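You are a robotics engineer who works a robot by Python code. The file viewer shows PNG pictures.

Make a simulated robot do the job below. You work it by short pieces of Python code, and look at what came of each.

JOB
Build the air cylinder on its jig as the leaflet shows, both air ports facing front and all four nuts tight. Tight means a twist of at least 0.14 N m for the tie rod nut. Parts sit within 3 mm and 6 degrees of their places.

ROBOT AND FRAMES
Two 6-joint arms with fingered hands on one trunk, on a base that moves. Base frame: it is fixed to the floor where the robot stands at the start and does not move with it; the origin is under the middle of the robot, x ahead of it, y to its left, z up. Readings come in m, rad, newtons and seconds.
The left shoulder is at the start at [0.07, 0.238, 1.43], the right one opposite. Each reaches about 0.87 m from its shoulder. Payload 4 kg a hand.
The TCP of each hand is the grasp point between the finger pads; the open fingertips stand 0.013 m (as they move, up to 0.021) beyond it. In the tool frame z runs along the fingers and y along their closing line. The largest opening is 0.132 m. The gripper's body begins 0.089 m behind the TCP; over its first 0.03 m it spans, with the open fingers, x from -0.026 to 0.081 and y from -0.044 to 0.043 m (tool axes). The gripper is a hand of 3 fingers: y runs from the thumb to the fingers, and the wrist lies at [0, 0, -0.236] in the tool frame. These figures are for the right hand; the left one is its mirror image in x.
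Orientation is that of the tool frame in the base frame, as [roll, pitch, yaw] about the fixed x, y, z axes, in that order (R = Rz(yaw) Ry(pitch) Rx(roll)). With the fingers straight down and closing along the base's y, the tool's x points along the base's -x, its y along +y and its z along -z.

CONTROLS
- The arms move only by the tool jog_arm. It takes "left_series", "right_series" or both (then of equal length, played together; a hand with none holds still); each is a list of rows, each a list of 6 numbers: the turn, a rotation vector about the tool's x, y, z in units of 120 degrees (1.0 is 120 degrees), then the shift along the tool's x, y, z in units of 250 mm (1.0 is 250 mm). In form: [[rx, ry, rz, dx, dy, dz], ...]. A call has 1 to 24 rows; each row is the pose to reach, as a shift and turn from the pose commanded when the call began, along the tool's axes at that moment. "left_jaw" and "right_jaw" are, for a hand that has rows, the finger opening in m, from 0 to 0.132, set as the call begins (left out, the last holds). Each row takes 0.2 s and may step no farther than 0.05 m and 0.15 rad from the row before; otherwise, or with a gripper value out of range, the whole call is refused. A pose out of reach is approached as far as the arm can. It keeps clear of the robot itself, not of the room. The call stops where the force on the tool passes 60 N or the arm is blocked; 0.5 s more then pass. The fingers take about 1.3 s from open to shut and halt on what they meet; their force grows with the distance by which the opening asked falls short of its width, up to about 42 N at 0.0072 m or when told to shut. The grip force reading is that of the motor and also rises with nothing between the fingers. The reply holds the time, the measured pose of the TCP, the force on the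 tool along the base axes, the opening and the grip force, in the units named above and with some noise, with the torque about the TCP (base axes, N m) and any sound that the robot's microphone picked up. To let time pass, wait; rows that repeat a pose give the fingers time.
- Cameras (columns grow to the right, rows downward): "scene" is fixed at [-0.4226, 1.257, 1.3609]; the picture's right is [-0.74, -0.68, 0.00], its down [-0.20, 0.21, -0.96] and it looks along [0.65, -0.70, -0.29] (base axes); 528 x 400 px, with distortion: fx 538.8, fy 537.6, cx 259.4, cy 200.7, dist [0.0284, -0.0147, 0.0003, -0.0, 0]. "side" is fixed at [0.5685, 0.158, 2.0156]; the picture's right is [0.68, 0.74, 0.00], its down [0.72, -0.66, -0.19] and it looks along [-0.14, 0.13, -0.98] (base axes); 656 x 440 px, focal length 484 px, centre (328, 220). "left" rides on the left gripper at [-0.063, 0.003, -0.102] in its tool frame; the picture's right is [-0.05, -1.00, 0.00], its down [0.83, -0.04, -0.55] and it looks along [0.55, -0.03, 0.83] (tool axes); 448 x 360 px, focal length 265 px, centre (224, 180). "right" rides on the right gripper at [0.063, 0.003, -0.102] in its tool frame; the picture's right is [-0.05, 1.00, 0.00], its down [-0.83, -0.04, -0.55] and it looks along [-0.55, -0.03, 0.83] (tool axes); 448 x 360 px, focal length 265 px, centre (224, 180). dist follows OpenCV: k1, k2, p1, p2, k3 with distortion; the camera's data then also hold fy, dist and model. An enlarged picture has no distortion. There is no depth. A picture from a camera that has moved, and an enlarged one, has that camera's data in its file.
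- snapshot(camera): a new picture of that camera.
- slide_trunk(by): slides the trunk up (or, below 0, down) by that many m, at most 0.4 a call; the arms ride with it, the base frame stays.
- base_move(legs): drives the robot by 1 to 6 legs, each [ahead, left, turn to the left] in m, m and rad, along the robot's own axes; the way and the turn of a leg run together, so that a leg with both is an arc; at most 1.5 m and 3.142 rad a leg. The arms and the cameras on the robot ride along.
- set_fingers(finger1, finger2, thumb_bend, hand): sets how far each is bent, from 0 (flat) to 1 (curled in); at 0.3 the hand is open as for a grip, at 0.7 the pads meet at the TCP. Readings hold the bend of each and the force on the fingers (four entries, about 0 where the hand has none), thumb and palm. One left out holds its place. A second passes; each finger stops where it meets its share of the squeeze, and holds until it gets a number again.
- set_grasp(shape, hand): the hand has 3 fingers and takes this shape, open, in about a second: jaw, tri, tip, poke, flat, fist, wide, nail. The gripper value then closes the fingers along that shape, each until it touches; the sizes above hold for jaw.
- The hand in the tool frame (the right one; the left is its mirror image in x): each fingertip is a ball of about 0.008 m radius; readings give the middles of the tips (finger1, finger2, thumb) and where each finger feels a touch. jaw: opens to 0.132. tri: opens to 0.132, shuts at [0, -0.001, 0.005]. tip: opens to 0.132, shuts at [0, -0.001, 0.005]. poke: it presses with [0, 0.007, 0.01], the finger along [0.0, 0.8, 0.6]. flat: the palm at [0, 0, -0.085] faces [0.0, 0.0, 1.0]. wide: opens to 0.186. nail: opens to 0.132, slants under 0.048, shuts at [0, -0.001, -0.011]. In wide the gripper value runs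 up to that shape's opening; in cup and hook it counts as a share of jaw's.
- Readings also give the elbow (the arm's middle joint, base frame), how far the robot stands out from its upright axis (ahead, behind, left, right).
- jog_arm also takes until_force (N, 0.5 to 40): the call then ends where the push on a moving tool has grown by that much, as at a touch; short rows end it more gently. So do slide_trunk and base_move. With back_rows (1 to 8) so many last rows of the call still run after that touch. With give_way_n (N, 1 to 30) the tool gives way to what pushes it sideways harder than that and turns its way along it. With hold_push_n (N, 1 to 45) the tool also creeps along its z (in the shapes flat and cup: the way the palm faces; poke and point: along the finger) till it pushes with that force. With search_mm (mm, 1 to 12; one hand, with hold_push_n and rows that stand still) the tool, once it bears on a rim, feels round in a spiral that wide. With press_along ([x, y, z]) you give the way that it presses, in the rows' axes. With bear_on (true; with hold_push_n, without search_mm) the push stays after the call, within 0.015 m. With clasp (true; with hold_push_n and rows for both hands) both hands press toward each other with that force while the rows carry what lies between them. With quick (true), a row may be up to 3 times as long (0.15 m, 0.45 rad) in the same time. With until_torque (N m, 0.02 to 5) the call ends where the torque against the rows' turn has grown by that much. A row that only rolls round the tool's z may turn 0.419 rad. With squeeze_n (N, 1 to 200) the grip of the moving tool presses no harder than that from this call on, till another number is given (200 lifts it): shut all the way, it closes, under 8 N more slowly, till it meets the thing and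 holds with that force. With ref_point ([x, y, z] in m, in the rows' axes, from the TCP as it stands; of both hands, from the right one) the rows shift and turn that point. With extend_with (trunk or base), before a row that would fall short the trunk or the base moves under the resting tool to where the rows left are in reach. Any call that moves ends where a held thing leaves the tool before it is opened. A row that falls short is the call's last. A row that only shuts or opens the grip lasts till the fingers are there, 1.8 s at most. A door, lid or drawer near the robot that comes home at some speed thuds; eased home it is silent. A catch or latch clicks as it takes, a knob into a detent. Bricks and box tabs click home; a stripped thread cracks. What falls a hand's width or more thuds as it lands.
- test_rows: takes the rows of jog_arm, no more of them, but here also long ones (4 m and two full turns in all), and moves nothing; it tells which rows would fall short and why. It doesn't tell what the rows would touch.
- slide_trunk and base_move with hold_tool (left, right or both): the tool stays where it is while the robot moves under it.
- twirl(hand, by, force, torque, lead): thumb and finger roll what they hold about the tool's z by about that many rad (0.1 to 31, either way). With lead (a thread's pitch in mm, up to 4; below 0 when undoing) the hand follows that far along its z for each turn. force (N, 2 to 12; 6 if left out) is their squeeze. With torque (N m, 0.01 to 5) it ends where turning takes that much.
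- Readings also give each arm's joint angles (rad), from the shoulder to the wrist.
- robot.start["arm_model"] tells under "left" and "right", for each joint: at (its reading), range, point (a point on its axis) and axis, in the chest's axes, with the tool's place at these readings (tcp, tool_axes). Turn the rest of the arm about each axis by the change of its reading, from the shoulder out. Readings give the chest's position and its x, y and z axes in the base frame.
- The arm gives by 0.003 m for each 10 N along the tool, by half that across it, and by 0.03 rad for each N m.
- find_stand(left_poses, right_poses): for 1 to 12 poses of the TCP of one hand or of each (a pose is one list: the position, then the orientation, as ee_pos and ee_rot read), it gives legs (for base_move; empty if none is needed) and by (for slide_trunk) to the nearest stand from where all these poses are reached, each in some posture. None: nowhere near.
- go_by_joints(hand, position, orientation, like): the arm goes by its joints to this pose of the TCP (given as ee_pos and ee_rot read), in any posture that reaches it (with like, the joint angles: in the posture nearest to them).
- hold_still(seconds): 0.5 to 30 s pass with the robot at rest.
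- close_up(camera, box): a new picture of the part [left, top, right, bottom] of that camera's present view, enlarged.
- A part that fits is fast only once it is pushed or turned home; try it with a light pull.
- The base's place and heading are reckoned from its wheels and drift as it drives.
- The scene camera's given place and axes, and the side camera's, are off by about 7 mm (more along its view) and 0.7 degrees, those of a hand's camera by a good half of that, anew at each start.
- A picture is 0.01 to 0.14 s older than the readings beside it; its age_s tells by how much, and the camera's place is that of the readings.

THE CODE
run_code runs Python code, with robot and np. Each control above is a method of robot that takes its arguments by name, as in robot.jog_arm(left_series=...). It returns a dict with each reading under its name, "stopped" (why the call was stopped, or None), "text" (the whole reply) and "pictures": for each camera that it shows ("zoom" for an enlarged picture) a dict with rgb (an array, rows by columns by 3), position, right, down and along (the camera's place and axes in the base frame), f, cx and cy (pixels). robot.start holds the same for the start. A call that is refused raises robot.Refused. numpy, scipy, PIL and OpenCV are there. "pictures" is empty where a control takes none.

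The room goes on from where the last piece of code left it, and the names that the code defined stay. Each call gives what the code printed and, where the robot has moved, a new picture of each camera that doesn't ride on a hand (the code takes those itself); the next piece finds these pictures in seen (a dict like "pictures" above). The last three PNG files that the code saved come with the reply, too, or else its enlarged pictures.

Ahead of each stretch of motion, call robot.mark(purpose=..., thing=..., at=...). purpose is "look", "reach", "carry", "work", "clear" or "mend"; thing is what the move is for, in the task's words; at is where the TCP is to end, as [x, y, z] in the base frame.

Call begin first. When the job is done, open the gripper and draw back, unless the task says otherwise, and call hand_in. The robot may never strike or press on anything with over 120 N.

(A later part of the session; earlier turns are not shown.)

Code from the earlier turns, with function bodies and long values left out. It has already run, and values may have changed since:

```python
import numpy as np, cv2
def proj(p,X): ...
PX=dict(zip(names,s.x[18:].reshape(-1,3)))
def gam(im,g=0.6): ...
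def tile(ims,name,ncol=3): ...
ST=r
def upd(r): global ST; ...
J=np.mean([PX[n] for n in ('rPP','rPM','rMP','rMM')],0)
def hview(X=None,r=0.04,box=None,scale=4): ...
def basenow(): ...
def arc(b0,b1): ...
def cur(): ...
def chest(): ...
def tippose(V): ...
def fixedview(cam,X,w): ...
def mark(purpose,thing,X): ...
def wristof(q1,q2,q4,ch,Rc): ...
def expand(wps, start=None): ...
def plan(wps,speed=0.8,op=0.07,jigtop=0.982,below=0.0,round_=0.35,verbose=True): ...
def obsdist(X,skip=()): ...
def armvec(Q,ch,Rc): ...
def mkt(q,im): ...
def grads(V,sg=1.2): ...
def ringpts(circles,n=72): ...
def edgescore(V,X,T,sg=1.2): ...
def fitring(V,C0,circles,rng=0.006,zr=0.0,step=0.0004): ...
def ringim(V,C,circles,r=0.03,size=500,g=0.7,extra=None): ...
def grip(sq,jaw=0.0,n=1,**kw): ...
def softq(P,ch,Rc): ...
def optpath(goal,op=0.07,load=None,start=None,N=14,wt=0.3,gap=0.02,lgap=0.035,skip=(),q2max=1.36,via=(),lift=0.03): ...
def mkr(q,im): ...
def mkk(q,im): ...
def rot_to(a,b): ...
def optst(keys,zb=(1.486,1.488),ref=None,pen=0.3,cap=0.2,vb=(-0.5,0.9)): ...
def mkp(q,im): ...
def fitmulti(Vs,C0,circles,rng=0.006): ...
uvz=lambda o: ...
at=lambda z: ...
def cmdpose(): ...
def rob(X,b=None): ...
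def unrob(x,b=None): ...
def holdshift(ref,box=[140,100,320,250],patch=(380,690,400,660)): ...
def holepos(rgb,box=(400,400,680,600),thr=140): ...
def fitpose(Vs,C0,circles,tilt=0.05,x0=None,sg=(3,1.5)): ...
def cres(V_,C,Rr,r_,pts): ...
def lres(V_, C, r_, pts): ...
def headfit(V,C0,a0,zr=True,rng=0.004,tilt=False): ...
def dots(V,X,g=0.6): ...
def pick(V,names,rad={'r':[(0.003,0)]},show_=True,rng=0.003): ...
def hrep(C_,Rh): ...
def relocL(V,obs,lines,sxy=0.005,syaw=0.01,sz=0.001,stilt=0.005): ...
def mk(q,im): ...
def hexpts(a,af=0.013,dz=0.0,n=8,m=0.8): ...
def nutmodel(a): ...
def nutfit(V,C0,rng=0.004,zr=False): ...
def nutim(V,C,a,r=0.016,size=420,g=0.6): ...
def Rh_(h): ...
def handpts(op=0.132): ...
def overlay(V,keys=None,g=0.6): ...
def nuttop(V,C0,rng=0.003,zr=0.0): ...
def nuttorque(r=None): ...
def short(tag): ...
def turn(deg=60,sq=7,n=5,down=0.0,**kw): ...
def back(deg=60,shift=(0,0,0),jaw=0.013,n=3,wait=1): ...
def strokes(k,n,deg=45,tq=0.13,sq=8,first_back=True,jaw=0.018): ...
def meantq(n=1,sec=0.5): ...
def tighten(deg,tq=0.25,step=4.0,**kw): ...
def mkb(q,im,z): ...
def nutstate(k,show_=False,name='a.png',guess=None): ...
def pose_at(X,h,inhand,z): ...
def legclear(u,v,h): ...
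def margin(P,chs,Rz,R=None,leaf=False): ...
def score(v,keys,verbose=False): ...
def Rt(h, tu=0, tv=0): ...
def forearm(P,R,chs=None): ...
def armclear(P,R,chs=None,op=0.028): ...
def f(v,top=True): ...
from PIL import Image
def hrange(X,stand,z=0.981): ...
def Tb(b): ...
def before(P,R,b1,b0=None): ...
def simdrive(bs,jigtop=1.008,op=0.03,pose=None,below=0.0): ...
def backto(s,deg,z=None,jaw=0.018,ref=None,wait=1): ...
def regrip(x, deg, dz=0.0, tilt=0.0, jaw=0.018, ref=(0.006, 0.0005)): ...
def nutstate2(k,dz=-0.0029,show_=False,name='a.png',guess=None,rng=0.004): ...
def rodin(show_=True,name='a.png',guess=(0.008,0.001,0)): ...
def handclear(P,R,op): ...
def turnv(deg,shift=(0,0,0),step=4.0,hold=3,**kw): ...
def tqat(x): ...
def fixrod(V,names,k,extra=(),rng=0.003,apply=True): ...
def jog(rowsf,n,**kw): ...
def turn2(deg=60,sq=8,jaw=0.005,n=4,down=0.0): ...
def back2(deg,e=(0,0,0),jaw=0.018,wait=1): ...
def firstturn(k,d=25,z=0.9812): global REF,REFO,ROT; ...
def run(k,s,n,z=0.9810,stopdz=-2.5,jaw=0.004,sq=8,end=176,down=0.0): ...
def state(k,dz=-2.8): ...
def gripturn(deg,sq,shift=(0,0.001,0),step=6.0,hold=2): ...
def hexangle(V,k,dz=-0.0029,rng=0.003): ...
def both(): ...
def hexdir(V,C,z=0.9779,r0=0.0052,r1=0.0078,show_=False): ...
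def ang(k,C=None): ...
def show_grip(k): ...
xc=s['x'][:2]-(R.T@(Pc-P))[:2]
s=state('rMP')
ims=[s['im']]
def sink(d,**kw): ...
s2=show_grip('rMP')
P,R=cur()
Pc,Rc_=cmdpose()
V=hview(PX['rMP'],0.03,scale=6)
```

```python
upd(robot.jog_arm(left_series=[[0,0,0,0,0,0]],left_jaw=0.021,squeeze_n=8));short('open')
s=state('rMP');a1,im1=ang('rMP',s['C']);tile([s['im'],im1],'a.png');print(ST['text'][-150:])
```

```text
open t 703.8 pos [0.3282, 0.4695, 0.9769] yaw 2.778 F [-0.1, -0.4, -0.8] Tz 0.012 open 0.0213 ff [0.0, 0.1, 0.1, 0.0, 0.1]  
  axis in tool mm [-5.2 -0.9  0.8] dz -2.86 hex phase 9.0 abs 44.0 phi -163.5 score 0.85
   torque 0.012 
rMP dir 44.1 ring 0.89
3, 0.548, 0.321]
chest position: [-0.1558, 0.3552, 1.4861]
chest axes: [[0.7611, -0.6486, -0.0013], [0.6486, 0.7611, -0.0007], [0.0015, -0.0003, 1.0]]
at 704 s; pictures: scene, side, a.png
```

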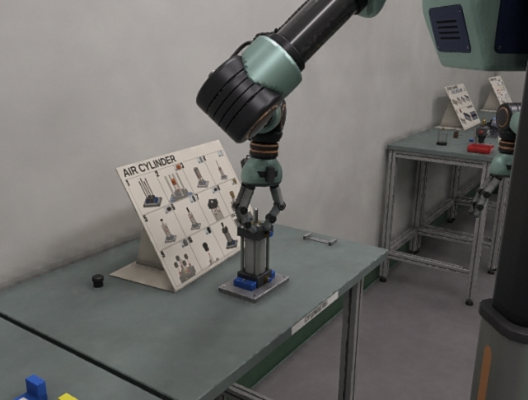

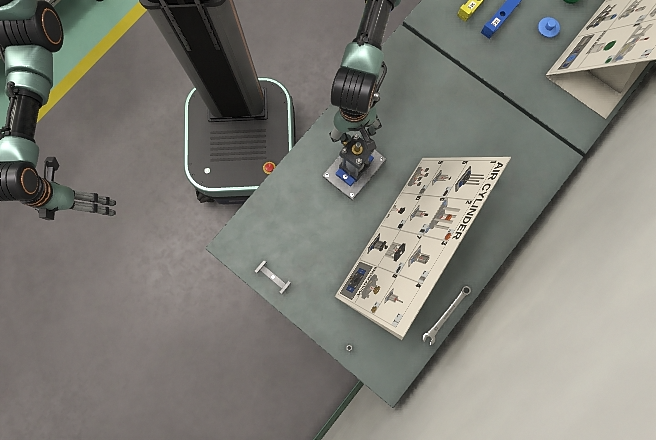

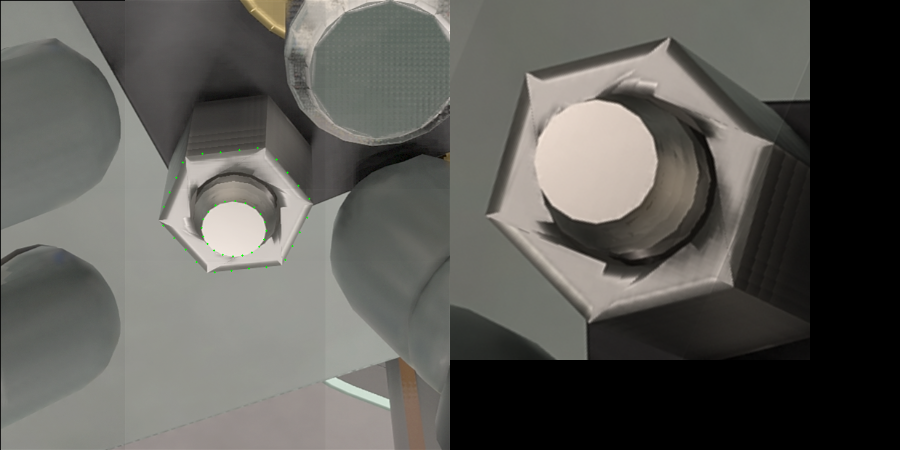

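```python
mark('mend','first nut: grip it anew',np.r_[PX['rMP'][:2],0.981])
P,R=cur();Pc,Rc_=cmdpose();xc=s['x'][:2]-(R.T@(Pc-P))[:2];print(xc,Pc)
regrip(xc,9,dz=Pc[2]-0.9812,tilt=0,jaw=0.024,ref=(-0.0050,-0.0003))
s=state('rMP');ims=[s['im']];print(cur()[0],ST.get('left_touch'))
upd(robot.jog_arm(left_series=[[0,0,0,0,0,0]]*3,left_jaw=0.004,squeeze_n=7));short('soft');print(ST['left_mean force'])
s2=show_grip('rMP');ims.append(s2['im']);tile(ims,'a.png')
```

```text
cmd-meas mm [0.9 0.  1.3] mrad [ 5.5 -0.6  1.8] rms 0.82
[-0.00432699 -0.00130139] [0.32063714 0.46094884 0.97819071]
 regrip t 705.7 pos [0.3286, 0.4685, 0.9807] yaw 2.937 F [-0.2, 0.5, 0.8] Tz 0.028 open 0.0236 ff [0.0, 0.0, 0.1, 0.0, 0.8]  
  axis in tool mm [-5.3  0.3  4.7] dz -2.85 hex phase -0.2 abs 43.9 phi -154.4 score 0.84
   torque 0.027 
[0.32014218 0.45990705 0.9807    ] [None, None, [-0.005, -0.0239, 0.0147]]
soft t 707.6 pos [0.327, 0.4684, 0.9811] yaw 2.938 F [-0.9, -0.8, 0.7] Tz 0.005 open 0.0033 ff [0.1, 0.0, 0.1, 0.1, 0.8]  
[-0.87, -0.87, 1.15]
  axis in tool mm [-4.6 -0.2  5.1] dz -2.95 hex phase 1.2 abs 45.3 phi -154.3 score 0.69
   torque 0.004 
   tips [[-0.0126, 0.0107, 0.0041], [0.0115, 0.0083, 0.0051], [-0.0004, -0.0098, 0.0038]] z [0.9778, 0.9766, 0.9766] [None, None, [-0.0021, -0.0054, 0.0046]]
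at 708 s; pictures: scene, side, a.png
```

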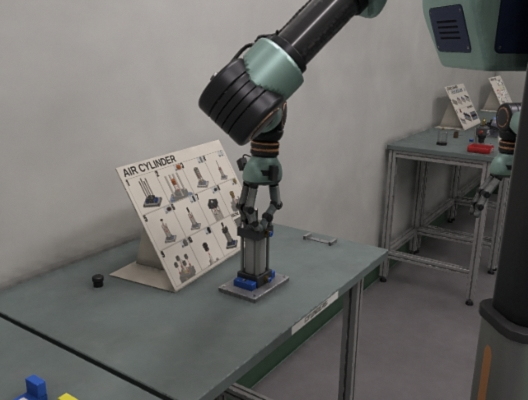

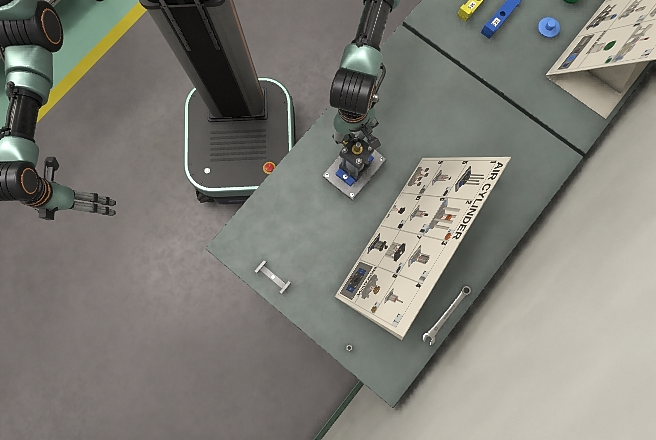

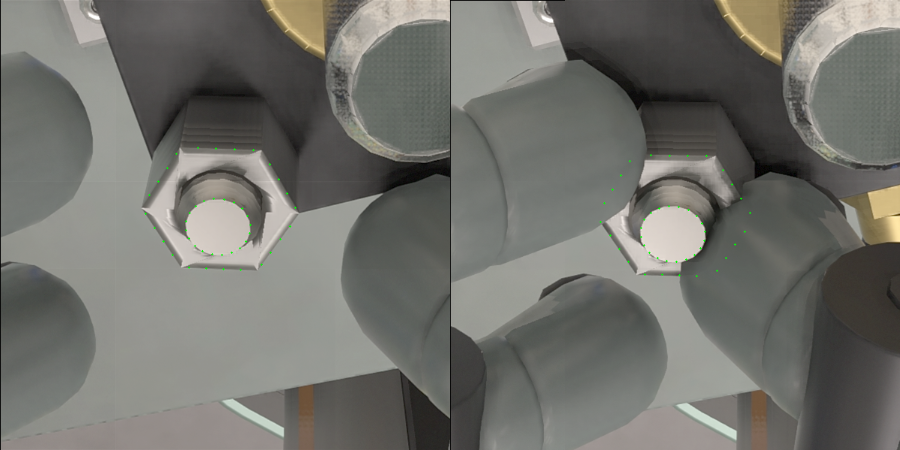

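```python
P,R=cur();up=R.T@[0,0,1.0]
rows=[[0,0,0,0,0,0]]+[[-0.5*t/120,0,0,*map(float,(up*0.0016+np.array([0.0004,0,0]))*t/0.25)] for t in (1,2)]
rows[2]=[-1/120,0,0,*rows[1][3:]]
upd(robot.jog_arm(left_series=rows,left_jaw=0.019));short('open')
s=state('rMP');ims=[s['im']];print(cur()[0],ST.get('left_touch'))
if ST.get('left_touch') is None:
    upd(robot.jog_arm(left_series=[[0,0,0,0,0,0]]*3,left_jaw=0.004,squeeze_n=7));short('soft');print(ST['left_mean force'])
    s2=show_grip('rMP');ims.append(s2['im'])
tile(ims,'a.png')
```

```text
open t 709.2 pos [0.3287, 0.4688, 0.981] yaw 2.937 F [-0.3, 0.2, 0.3] Tz -0.001 open 0.0196 ff [0.1, 0.0, 0.0, 0.1, 0.1]  
  axis in tool mm [-5.5 -0.9  4.9] dz -2.75 hex phase 1.8 abs 45.9 phi -154.4 score 0.87
   torque -0.001 
[0.32023753 0.46020856 0.981     ] None
soft t 710.9 pos [0.3286, 0.4686, 0.981] yaw 2.937 F [-0.7, -1.1, -0.1] Tz 0.007 open 0.0087 ff [1.6, 0.0, 0.1, 0.0, 2.8]  
[-0.21, -0.46, 0.09]
  axis in tool mm [-5.6 -0.7  4.9] dz -2.89 hex phase 2.1 abs 46.2 phi -154.4 score 0.73
   torque 0.007 
   tips [[-0.0122, 0.0112, 0.0053], [0.0121, 0.0085, 0.005], [-0.0003, -0.0133, 0.0038]] z [0.9767, 0.9768, 0.976] [[-0.009, 0.005, 0.0049], None, [-0.0028, -0.0072, 0.004]]
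at 711 s; pictures: scene, side, a.png
```

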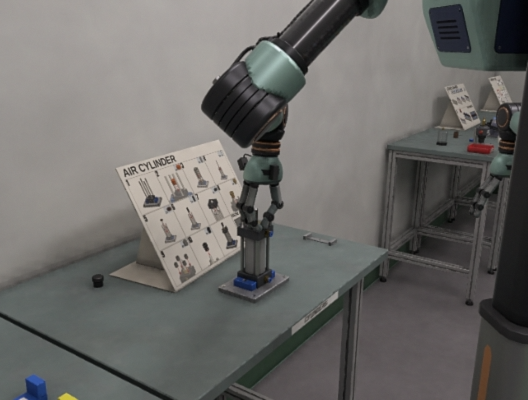

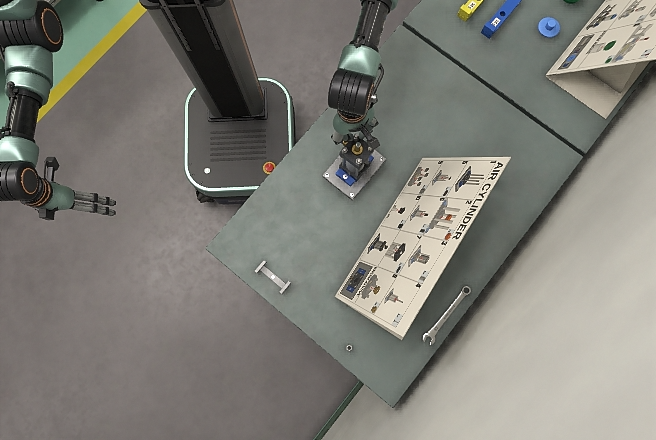

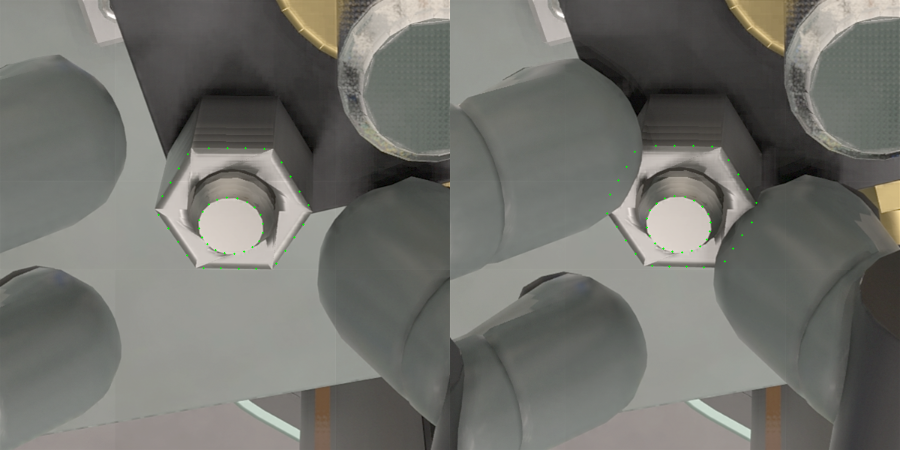

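```python
mark('work','first nut: tighten it',np.r_[PX['rMP'][:2],0.981])
def steer(s,target=(-0.0046,-0.001),z=0.9806):
    P,R=cur();Pc,Rc_=cmdpose();xc=s['x'][:2]-(R.T@(Pc-P))[:2];print('   nut from cmd',(xc*1000).round(1),'cmd z',round(Pc[2],4))
    return np.r_[xc-target,0]+(R.T@[0,0,-1.0])*(Pc[2]-z)
sh=steer(s2);print(sh)
turnv(17,shift=sh,step=4.5,hold=2,squeeze_n=20,left_jaw=0.002)
s2=show_grip('rMP');tile([s2['im']],'a.png')
```

```text
cmd-meas mm [-0.7 -0.7  1.9] mrad [-2.3 -2.5  1.1] rms 0.72
   nut from cmd [-6.2 -0.1] cmd z 0.9829
[-0.00158259  0.00073457  0.00224956]
 turnv t 712.3 pos [0.3281, 0.4691, 0.9801] yaw 2.643 F [-2.9, -3.6, 0.4] Tz 0.105 open 0.0072 ff [9.5, 0.1, 0.1, 0.1, 14.5]  
  axis in tool mm [-5.4  0.8  4.2] dz -2.98 hex phase 9.8 abs 37.1 phi -171.2 score 0.76
   torque 0.103 
   tips [[-0.0122, 0.0112, 0.0053], [0.0112, -0.0025, -0.001], [-0.0006, -0.0112, 0.0027]] z [0.9758, 0.9809, 0.9764] [[-0.0099, 0.0064, 0.0049], None, [-0.0013, -0.0039, 0.0027]]
at 712 s; pictures: scene, side, a.png
```

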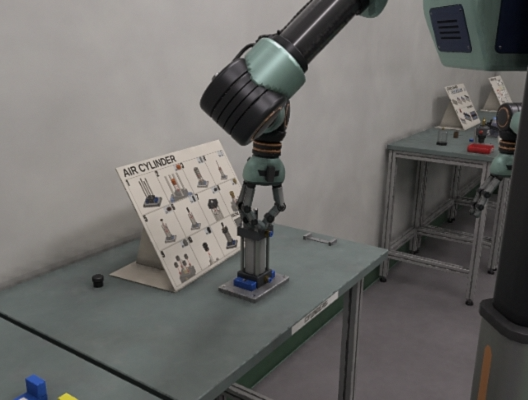

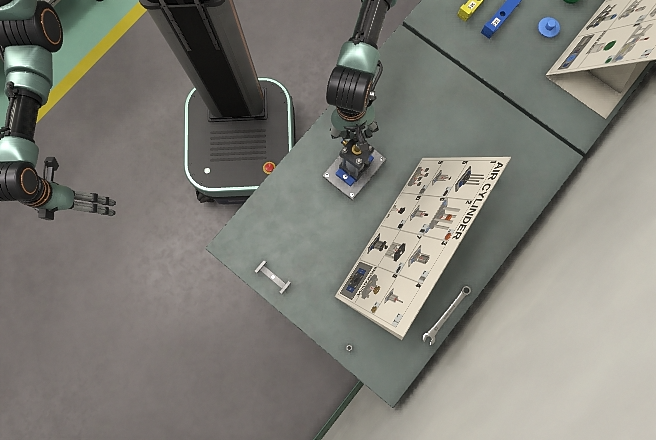

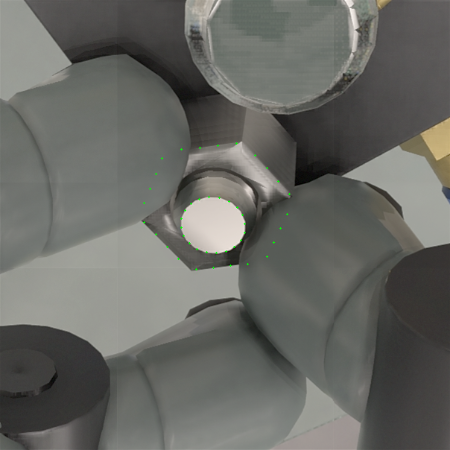

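```python
turnv(14,shift=(-0.0005,0.0008,0.0),step=3.5,hold=2,squeeze_n=28,left_jaw=0.002)
s2=show_grip('rMP');tile([s2['im']],'a.png');print(ST['left_mean force'])
```

```text
turnv t 713.6 pos [0.3303, 0.4698, 0.9849] yaw 2.394 F [-3.0, -1.2, 12.5] Tz 0.056 open 0.0053 ff [14.2, 0.0, 0.1, 0.0, 30.0]  
  axis in tool mm [-9.8 -0.8  8.9] dz -2.47 hex phase 11.4 abs 24.4 phi 174.5 score 0.31
   torque 0.069 
   tips [[-0.0128, 0.0086, 0.0049], [0.0121, -0.0031, -0.0009], [0.0002, -0.0058, 0.0009]] z [0.9808, 0.9855, 0.9835] [[-0.008, 0.0059, 0.0119], None, [-0.0012, -0.0061, 0.0063]]
[-2.81, -1.55, 10.91]
at 714 s; pictures: scene, side, a.png
```

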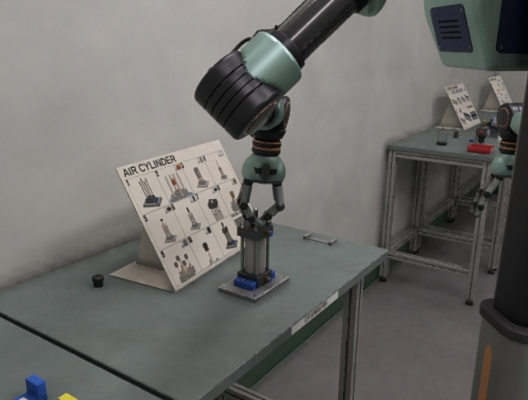

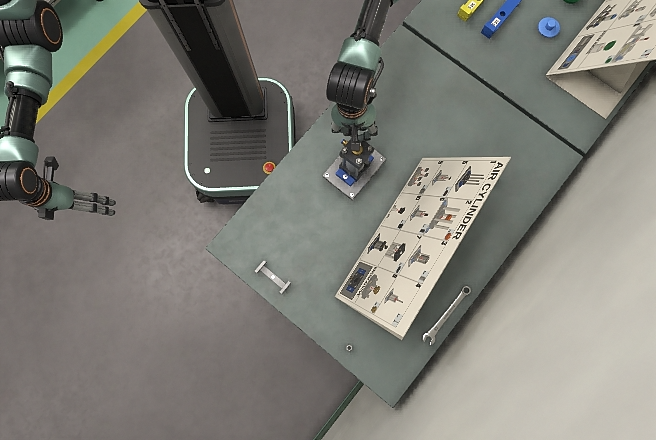

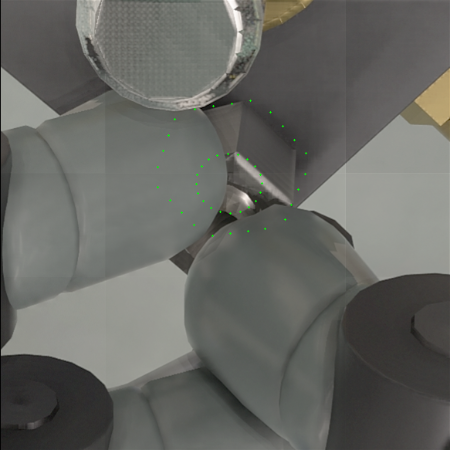

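```python
upd(robot.jog_arm(left_series=[[0,0,0,0,0,-0.003/0.25]]*2,left_jaw=0.022,squeeze_n=8));short('open')
P,R=cur();s=state('rMP');a1,im1=ang('rMP',s['C']);tile([s['im'],im1],'a.png');print(P)
```

```text
open t 715.1 pos [0.3302, 0.471, 0.9846] yaw 2.396 F [-0.6, 0.5, 0.5] Tz -0.04 open 0.022 ff [0.0, 0.1, 0.0, 0.0, 0.1]  
  axis in tool mm [-4.  -1.8  8.5] dz -2.74 hex phase 17.6 abs 30.8 phi 174.6 score 0.88
   torque -0.039 
rMP dir 30.2 ring 0.86
[0.32170334 0.46243149 0.9846    ]
at 715 s; pictures: scene, side, a.png
```

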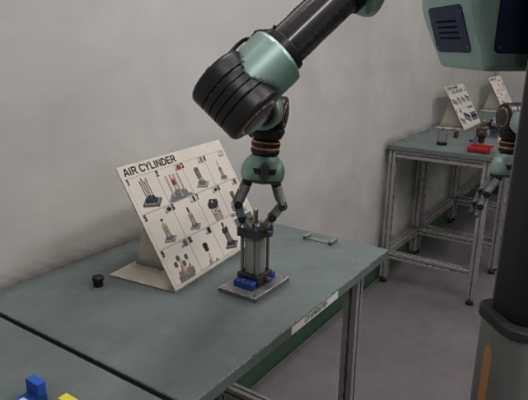

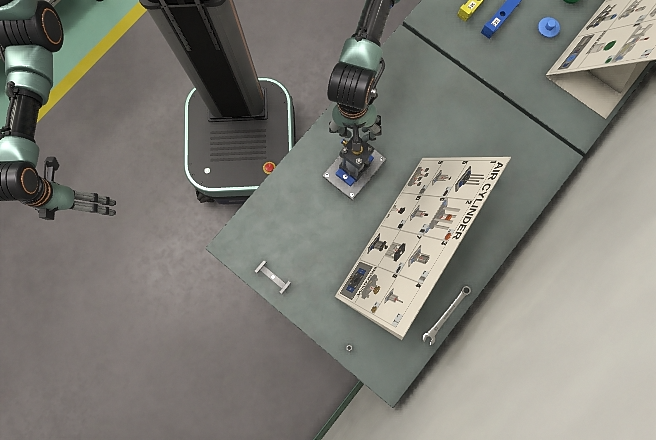

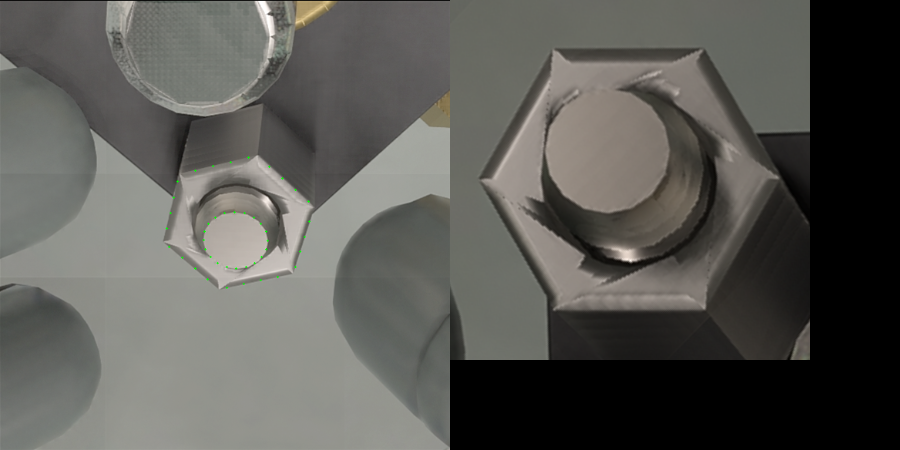

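```python
mark('work','first nut: tighten it',np.r_[PX['rMP'][:2],0.981])
P,R=cur();Pc,Rc_=cmdpose();xc=s['x'][:2]-(R.T@(Pc-P))[:2];print(xc,Pc)
regrip(xc,15.5,dz=Pc[2]-0.9806,tilt=0,jaw=0.022,ref=(-0.0050,-0.0003))
s=state('rMP');ims=[s['im']];print(cur()[0],ST.get('left_touch'));Pc,Rc_=cmdpose()
if ST.get('left_touch') is None and abs(ST['left_force'][2])<2:
    upd(robot.jog_arm(left_series=[[0,0,0,0,0,0]]*3,left_jaw=0.006,squeeze_n=7));short('soft');print(ST['left_mean force'])
    s2=show_grip('rMP');ims.append(s2['im'])
tile(ims,'a.png')
```

```text
cmd-meas mm [ 1.   0.7 -0.6] mrad [-1.4  0.9  0.9] rms 0.72
[-0.00378184 -0.00296348] [0.32271279 0.46318099 0.98396054]
 regrip t 716.3 pos [0.3278, 0.4679, 0.9815] yaw 2.67 F [0.2, -0.4, 0.1] Tz 0.001 open 0.022 ff [0.1, 0.0, 0.0, 0.0, 0.0]  
  axis in tool mm [-3.8  1.8  5.7] dz -2.75 hex phase -1.1 abs 27.7 phi -169.7 score 0.79
   torque 0.002 
[0.31935155 0.45929475 0.9815    ] None
cmd-meas mm [ 0.6  0.5 -1.4] mrad [-1.9 -4.3 -3.1] rms 0.82
soft t 717.8 pos [0.3278, 0.4679, 0.9816] yaw 2.667 F [0.2, 0.0, 0.8] Tz 0.009 open 0.0077 ff [3.0, 0.1, 0.1, 0.0, 2.5]  
[0.12, -0.35, 0.21]
  axis in tool mm [-3.7  1.8  5.8] dz -2.98 hex phase 0.7 abs 29.4 phi -169.8 score 0.71
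   torque 0.01 
   tips [[-0.012, 0.0128, 0.0049], [0.0124, 0.0063, 0.0041], [-0.0002, -0.0114, 0.0024]] z [0.9778, 0.9781, 0.9782] [[-0.009, 0.0067, 0.0053], None, [-0.0026, -0.0053, 0.004]]
at 718 s; pictures: scene, side, a.png
```

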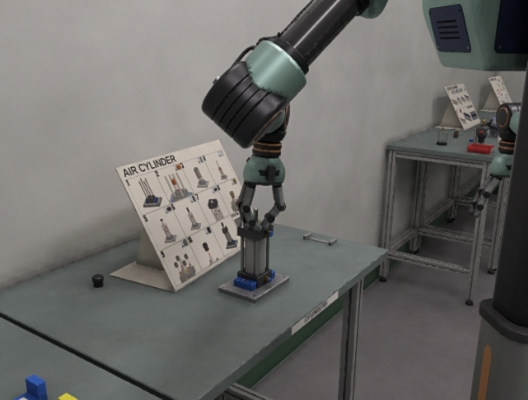

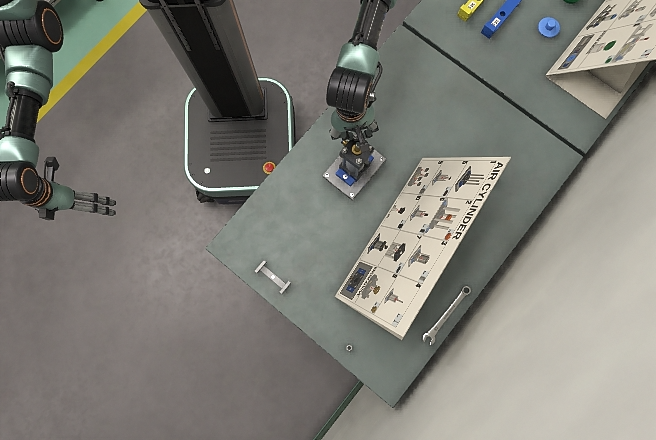

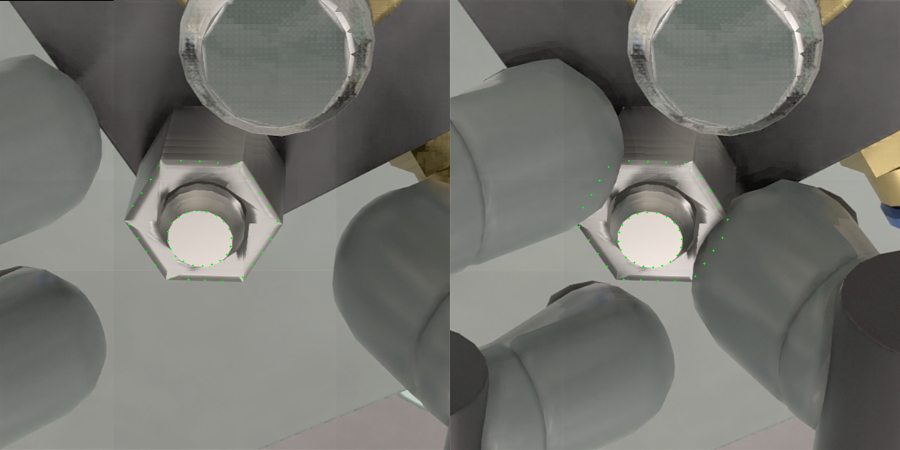

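```python
sh=steer(s2,target=(-0.0047,-0.0005),z=0.9796);print(sh)
turnv(3,shift=sh,step=1.5,hold=2)
s2=show_grip('rMP');tile([s2['im']],'a.png');print(ST['left_mean force'])
```

```text
cmd-meas mm [ 0.4  0.4 -1.4] mrad [-1.7 -3.7 -0.4] rms 0.93
   nut from cmd [-3.5  1.4] cmd z 0.9802
[0.00117    0.00183434 0.00058757]
 turnv t 719.8 pos [0.3281, 0.4695, 0.9803] yaw 2.619 F [-0.6, -0.5, 0.4] Tz -0.016 open 0.0055 ff [0.1, 0.0, 0.1, 0.1, 0.0]  
  axis in tool mm [-5.8 -0.1  4.3] dz -2.95 hex phase 6.5 abs 32.4 phi -172.6 score 0.71
   torque -0.016 
   tips [[-0.0122, 0.0112, 0.0055], [0.0124, 0.0098, 0.0054], [-0.0003, -0.0098, 0.0038]] z [0.9757, 0.9759, 0.9757] None
[-0.79, -0.13, 1.69]
at 720 s; pictures: scene, side, a.png
```

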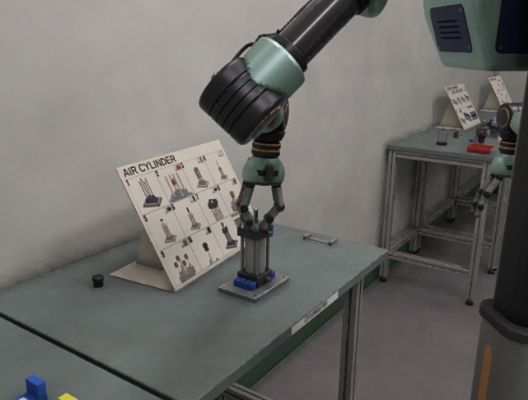

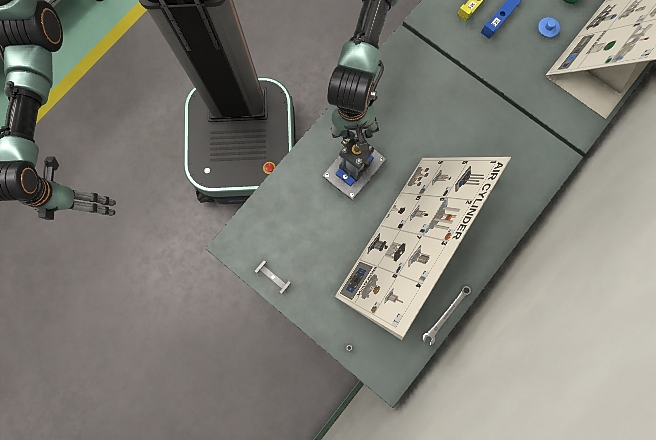

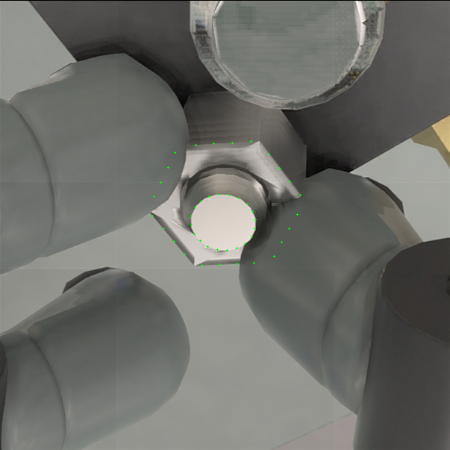

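```python
ims=[]
for k_ in ('rPM','rMM'):
    c_=proj(hview(box=[0,0,448,360],scale=1),PX[k_]);print(k_,c_)
    try: ims.append(ang(k_)[1])
    except Exception as e: print(e)
a1,im1=ang('rMP',s2['C']);ims.append(im1)
for cam,w in (('side',14),('scene',20)):
    p1=fixedview(cam,np.r_[J[:2],0.978],w);ims.append(cv2.resize(gam(p1['rgb'],0.6),(500,500),interpolation=cv2.INTER_CUBIC))
tile(ims,'a.png')
```

```text
rPM [267.85579674  -5.59249607]
rPM dir 36.3 ring 0.32
rMM [324.080178   109.68602619]
rMM dir 4.4 ring 0.94
rMP dir 32.2 ring 0.9
at 720 s; pictures: a.png
```

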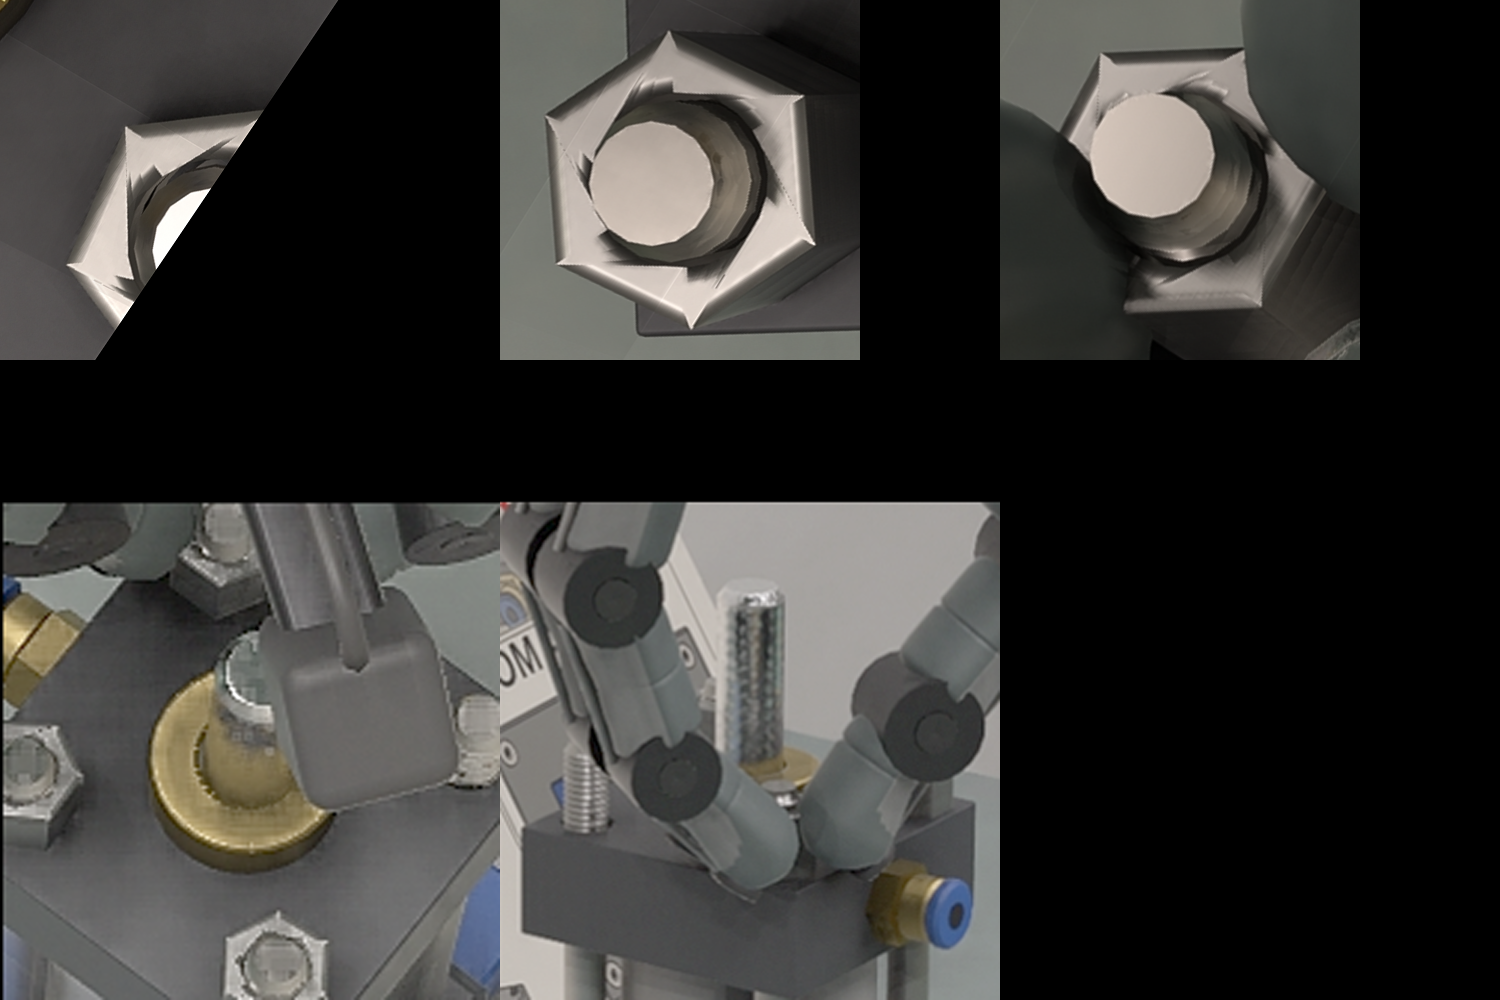

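```python
P,R=cur();Pc,Rc_=cmdpose();xc=s2['x'][:2]-(R.T@(Pc-P))[:2];print(xc,Pc)
regrip(xc,5,dz=Pc[2]-0.9814,tilt=-0.5,jaw=0.018,ref=(-0.0052,-0.0005))
s=state('rMP');ims=[s['im']];print(cur()[0],ST.get('left_touch'));Pc,Rc_=cmdpose()
if ST.get('left_touch') is None and abs(ST['left_force'][2])<2 and cur()[0][2]>0.9806:
    upd(robot.jog_arm(left_series=[[0,0,0,0,0,0]]*2,left_jaw=0.0,squeeze_n=7));short('soft');print(ST['left_mean force'])
    s2=show_grip('rMP');ims.append(s2['im'])
tile(ims,'a.png')
```

```text
cmd-meas mm [-0.1  1.4 -0.7] mrad [-0.8 -4.8 -5. ] rms 0.76
[-0.00657063 -0.0012908 ] [0.31955674 0.46233401 0.97955511]
 regrip t 721.4 pos [0.3285, 0.4691, 0.9807] yaw 2.701 F [0.7, 0.4, -0.2] Tz -0.024 open 0.0172 ff [0.0, 0.0, 0.1, 0.1, 0.1]  
  axis in tool mm [-3.7  0.5  4.8] dz -2.77 hex phase 2.0 abs 32.6 phi -167.9 score 0.87
   torque -0.022 
[0.32003292 0.46050543 0.9807    ] None
cmd-meas mm [ 0.3 -0.   1. ] mrad [ 2.1 -3.9  0.7] rms 0.84
soft t 723.5 pos [0.3293, 0.4689, 0.9813] yaw 2.701 F [-0.2, -1.7, 0.8] Tz -0.011 open 0.0031 ff [2.8, 0.1, 0.1, 0.1, 3.9]  
[0.2, -0.65, 0.57]
  axis in tool mm [-3.7 -0.1  5.3] dz -3.02 hex phase 2.0 abs 32.6 phi -167.9 score 0.73
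   torque -0.014 
   tips [[-0.0116, 0.0081, 0.0044], [0.0122, -0.0007, 0.0032], [0.0007, -0.0125, 0.0038]] z [0.9776, 0.9781, 0.9763] [[-0.01, 0.0043, 0.0045], None, [-0.0032, -0.007, 0.0039]]
at 723 s; pictures: scene, side, a.png
```

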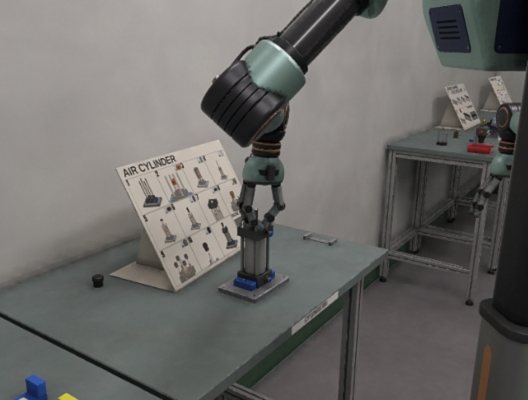

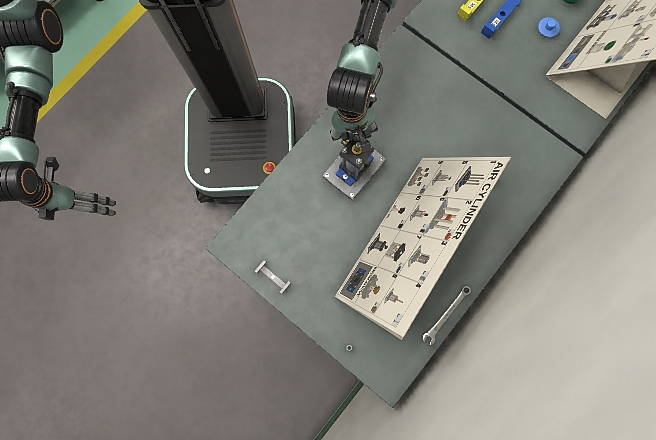

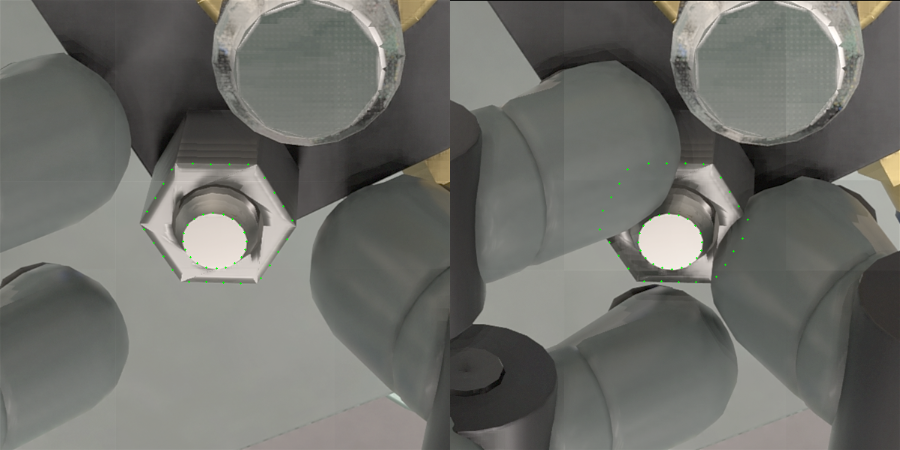

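```python
upd(robot.jog_arm(left_series=[[0,0,0,0,0,0],[0,0,0.5/120,0.001/0.25,0,0],[0,0,1.0/120,0.0018/0.25,0,0.0003/0.25]],left_jaw=0.03));short('open')
s=state('rMP');ims=[s['im']];print(cur()[0],ST.get('left_touch'));Pc,Rc_=cmdpose()
if ST.get('left_touch') is None and abs(ST['left_force'][2])<2 and cur()[0][2]>0.9805 and -0.0065<s['x'][0]<-0.0043:
    upd(robot.jog_arm(left_series=[[0,0,0,0,0,0]]*3,left_jaw=0.002,squeeze_n=7));short('soft');print(ST['left_mean force'])
    s2=show_grip('rMP');ims.append(s2['im'])
tile(ims,'a.png')
```

```text
open t 725.4 pos [0.3281, 0.4704, 0.9821] yaw 2.688 F [0.8, 1.4, -0.2] Tz -0.019 open 0.0297 ff [0.0, 0.1, 0.0, 0.0, 0.1]  
  axis in tool mm [-5.5 -0.3  6.1] dz -2.73 hex phase 2.6 abs 32.4 phi -168.6 score 0.83
   torque -0.019 
[0.31961287 0.46179909 0.9821    ] None
cmd-meas mm [-0.9 -0.5 -0.7] mrad [ 1.1 -5.3 -3.6] rms 0.79
soft t 727.1 pos [0.3277, 0.4687, 0.9828] yaw 2.687 F [0.1, -1.3, -0.6] Tz -0.004 open 0.0031 ff [4.9, 0.0, 0.1, 0.0, 5.9]  
[-0.21, -0.49, 0.21]
  axis in tool mm [-5.1  0.5  6.8] dz -2.97 hex phase 1.7 abs 31.5 phi -168.7 score 0.75
   torque -0.004 
   tips [[-0.0123, 0.0112, 0.0065], [0.0122, 0.0036, 0.0026], [0.0003, -0.0115, 0.0038]] z [0.9773, 0.9806, 0.9779] [[-0.0097, 0.0054, 0.0057], None, [-0.0028, -0.0055, 0.0061]]
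at 727 s; pictures: scene, side, a.png
```

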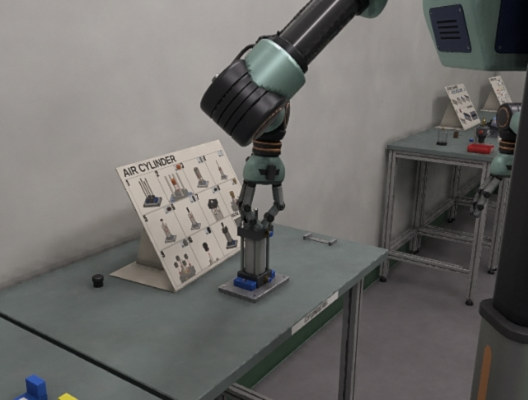

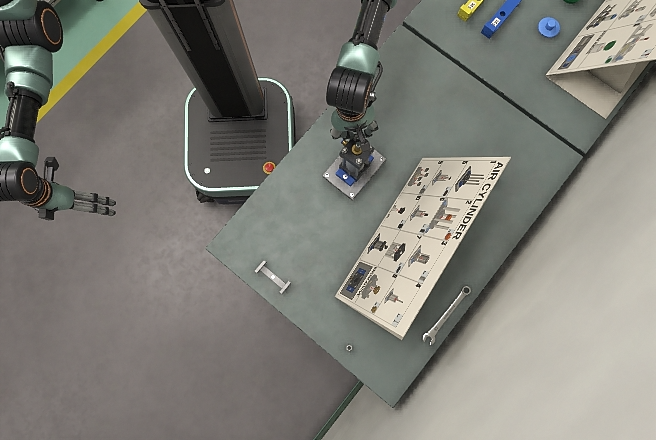

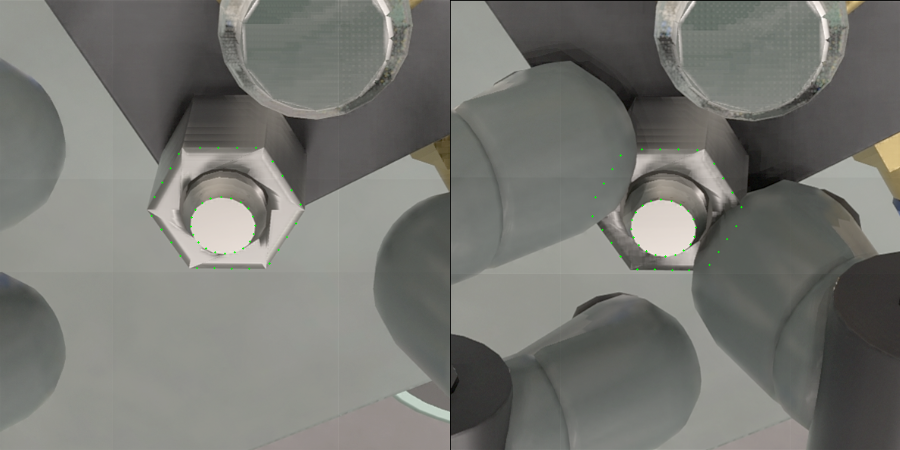

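```python
import inspect
print(s2)
print(ST.keys())
print(cur())
```

```text
{'x': array([-0.00511994,  0.00047131,  0.00684452]), 'dz': np.float64(-2.9732736833635394), 'ph': np.float64(1.6785749858636407), 'phi': np.float64(-168.70116140636316), 'C': array([0.32431085, 0.45894349, 0.981     ]), 'a': np.float64(31.46649291761875), 'im': array([[[  4,   4,   4],
        [ 24,  25,  24],
        [ 24,  25,  24],
        ...,
        [ 19,  18,  18],
        [ 19,  18,  18],
        [ 19,  18,  18]],

       [[ 24,  24,  23],
        [152, 155, 148],
        [153, 155, 149],
        ...,
        [116, 113, 112],
        [116, 113, 112],
        [116, 113, 113]],

       [[ 24,  24,  23],
        [151, 153, 147],
        [153, 154, 148],
        ...,
        [109, 105, 105],
        [109, 105, 105],
        [109, 107, 106]],

       ...,

       [[ 19,  18,  18],
        [121, 117, 115],
        [121, 117, 114],
        ...,
        [ 87,  84,  83],
        [ 89,  86,  85],
        [ 92,  88,  88]],

       [[ 19,  19,  18],
        [123, 119, 116],
        [122, 119, 115],
        ...,
        [ 87,  83,  82],
        [ 88,  85,  84],
        [ 90,  87,  86]],

       [[ 20,  20,  19],
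        [128, 126, 122],
        [126, 124, 120],
        ...,
        [ 90,  86,  85],
        [ 91,  86,  86],
        [ 92,  87,  87]]], shape=(450, 450, 3), dtype=uint8), 'tq': -0.0035535372355560675}
dict_keys(['stopped', 'text', 'clock', 'left_ee_pos', 'left_ee_rot', 'left_force', 'left_mean force', 'left_ft_torque', 'left_opening', 'left_grasp_force', 'left_shape', 'left_bend', 'left_finger forces', 'left_fingertips', 'left_touch', 'left_joint angles', 'left_elbow', 'right_ee_pos', 'right_ee_rot', 'right_force', 'right_mean force', 'right_ft_torque', 'right_opening', 'right_grasp_force', 'right_shape', 'right_bend', 'right_finger forces', 'right_fingertips', 'right_joint angles', 'right_elbow', "left joints allow a turn about the tool's z of", 'trunk travel left (down, up)', 'robot x, y, heading', 'stands out', 'chest position', 'chest axes', 'pictures'])
(array([0.3192392 , 0.46009311, 0.9828    ]), array([[-0.9051051 ,  0.42376549,  0.03475001],
       [ 0.42514557,  0.90083407,  0.08802971],
       [ 0.00599996,  0.09444995, -0.99551153]]))
at 727 s; pictures: none, as the robot has not moved
```

```python
print(ST['text'])
print(cmdpose())
```

```text
clock: 727.1
left_ee_pos: [0.3277, 0.4687, 0.9828]
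left_ee_rot: [3.047, -0.006, 2.687]
left_force: [0.1, -1.3, -0.6]
left_mean force: [-0.21, -0.49, 0.21]
left_ft_torque: [0.02, 0.02, -0.01]
left_opening: 0.0031
left_grasp_force: 7.4
left_shape: tip
left_bend: [0.68, 0.72, 0.69]
left_finger forces: [4.9, 0.0, 0.1, 0.0, 5.9, 0.0]
left_fingertips: [[-0.0123, 0.0112, 0.0065], [0.0122, 0.0036, 0.0026], [0.0003, -0.0115, 0.0038]]
left_touch: [[-0.0097, 0.0054, 0.0057], -, [-0.0028, -0.0055, 0.0061]]
left_joint angles: [-0.445, 0.789, 0.0, 2.051, 0.621, -1.539, 2.162]
left_elbow: [0.1438, 0.7079, 1.2692]
right_ee_pos: [0.0198, -0.107, 0.9512]
right_ee_rot: [-3.14, -0.001, 2.436]
right_force: [0.0, -0.6, 0.2]
right_mean force: [0.14, -0.04, 0.07]
right_ft_torque: [-0.01, -0.02, 0.0]
right_opening: 0.1318
right_grasp_force: 0.1
right_shape: jaw
right_bend: [0.3, 0.3, 0.3]
right_finger forces: [0.0, 0.0, 0.0, 0.0, 0.0, 0.0]
right_fingertips: [[0.011, 0.0747, 0.0049], [-0.0119, 0.0747, 0.0054], [0.0005, -0.0749, 0.0034]]
right_joint angles: [0.051, -0.005, 0.0, 1.676, -0.007, -1.726, -1.573]
right_elbow: [-0.223, 0.1013, 1.1685]
left joints allow a turn about the tool's z of: [5.061, -0.698]
trunk travel left (down, up): [-0.931, 0.009]
robot x, y, heading: [-0.1559, 0.3525, -0.705]
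stands out: [0.471, 0.253, 0.543, 0.322]
chest position: [-0.1572, 0.3543, 1.4853]
chest axes: [[0.761, -0.6487, -0.0015], [0.6487, 0.761, -0.0002], [0.0013, -0.0008, 1.0]]
cmd-meas mm [-0.5  1.2 -1.2] mrad [ 1.  -4.8 -2.1] rms 0.77
(array([0.31870264, 0.46128558, 0.98158578]), array([[-0.90423023,  0.42519037,  0.0397598 ],
       [ 0.42704047,  0.89984934,  0.08892474],
       [ 0.00203212,  0.09738748, -0.99524447]]))
at 727 s; pictures: scene, side
```

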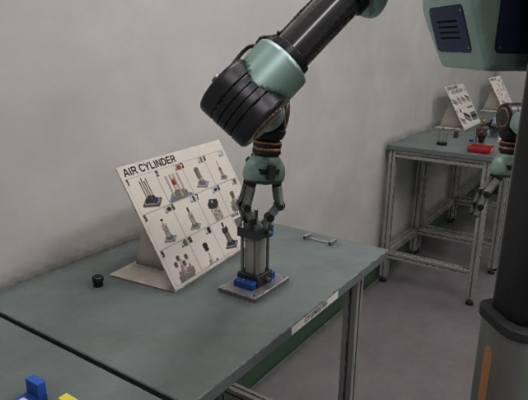

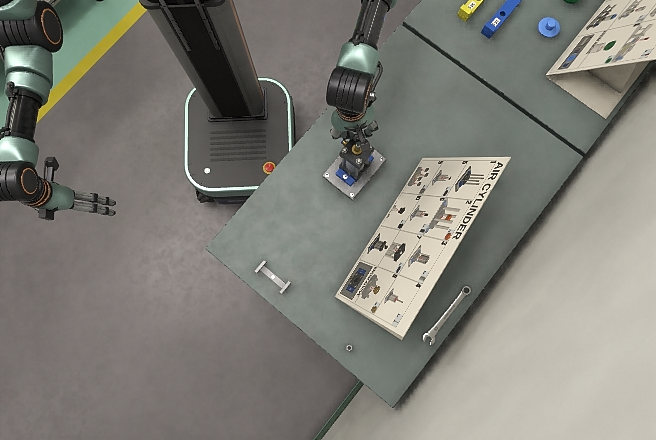

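```python
import linecache
mark('work','first nut: tighten it',np.r_[PX['rMP'][:2],0.980])
sh=steer(s2,target=(-0.0049,-0.0002),z=0.9796);print(sh)
turnv(7,shift=sh,step=2.5,hold=2,squeeze_n=18)
s2=show_grip('rMP');tile([s2['im']],'a.png');print(ST['left_mean force'])
```

```text
cmd-meas mm [-0.5  1.2 -1.2] mrad [ 1.  -4.8 -2.1] rms 0.77
   nut from cmd [-6.1 -0.3] cmd z 0.9816
[-0.00121717 -0.0002484   0.00197687]
 turnv t 728.2 pos [0.3276, 0.4675, 0.9813] yaw 2.57 F [-2.3, -1.8, 2.6] Tz 0.075 open 0.0026 ff [11.4, 0.0, 0.1, 0.2, 16.4]  
  axis in tool mm [-4.9  1.5  5.5] dz -3.04 hex phase 8.4 abs 31.5 phi -175.4 score 0.75
   torque 0.072 
   tips [[-0.0125, 0.012, 0.006], [0.0123, -0.0023, 0.001], [0.0006, -0.0095, 0.0042]] z [0.9765, 0.9801, 0.9762] [[-0.0096, 0.0059, 0.0056], None, [-0.0009, -0.0042, 0.0043]]
[-2.52, -1.99, 3.35]
at 728 s; pictures: scene, side, a.png
```

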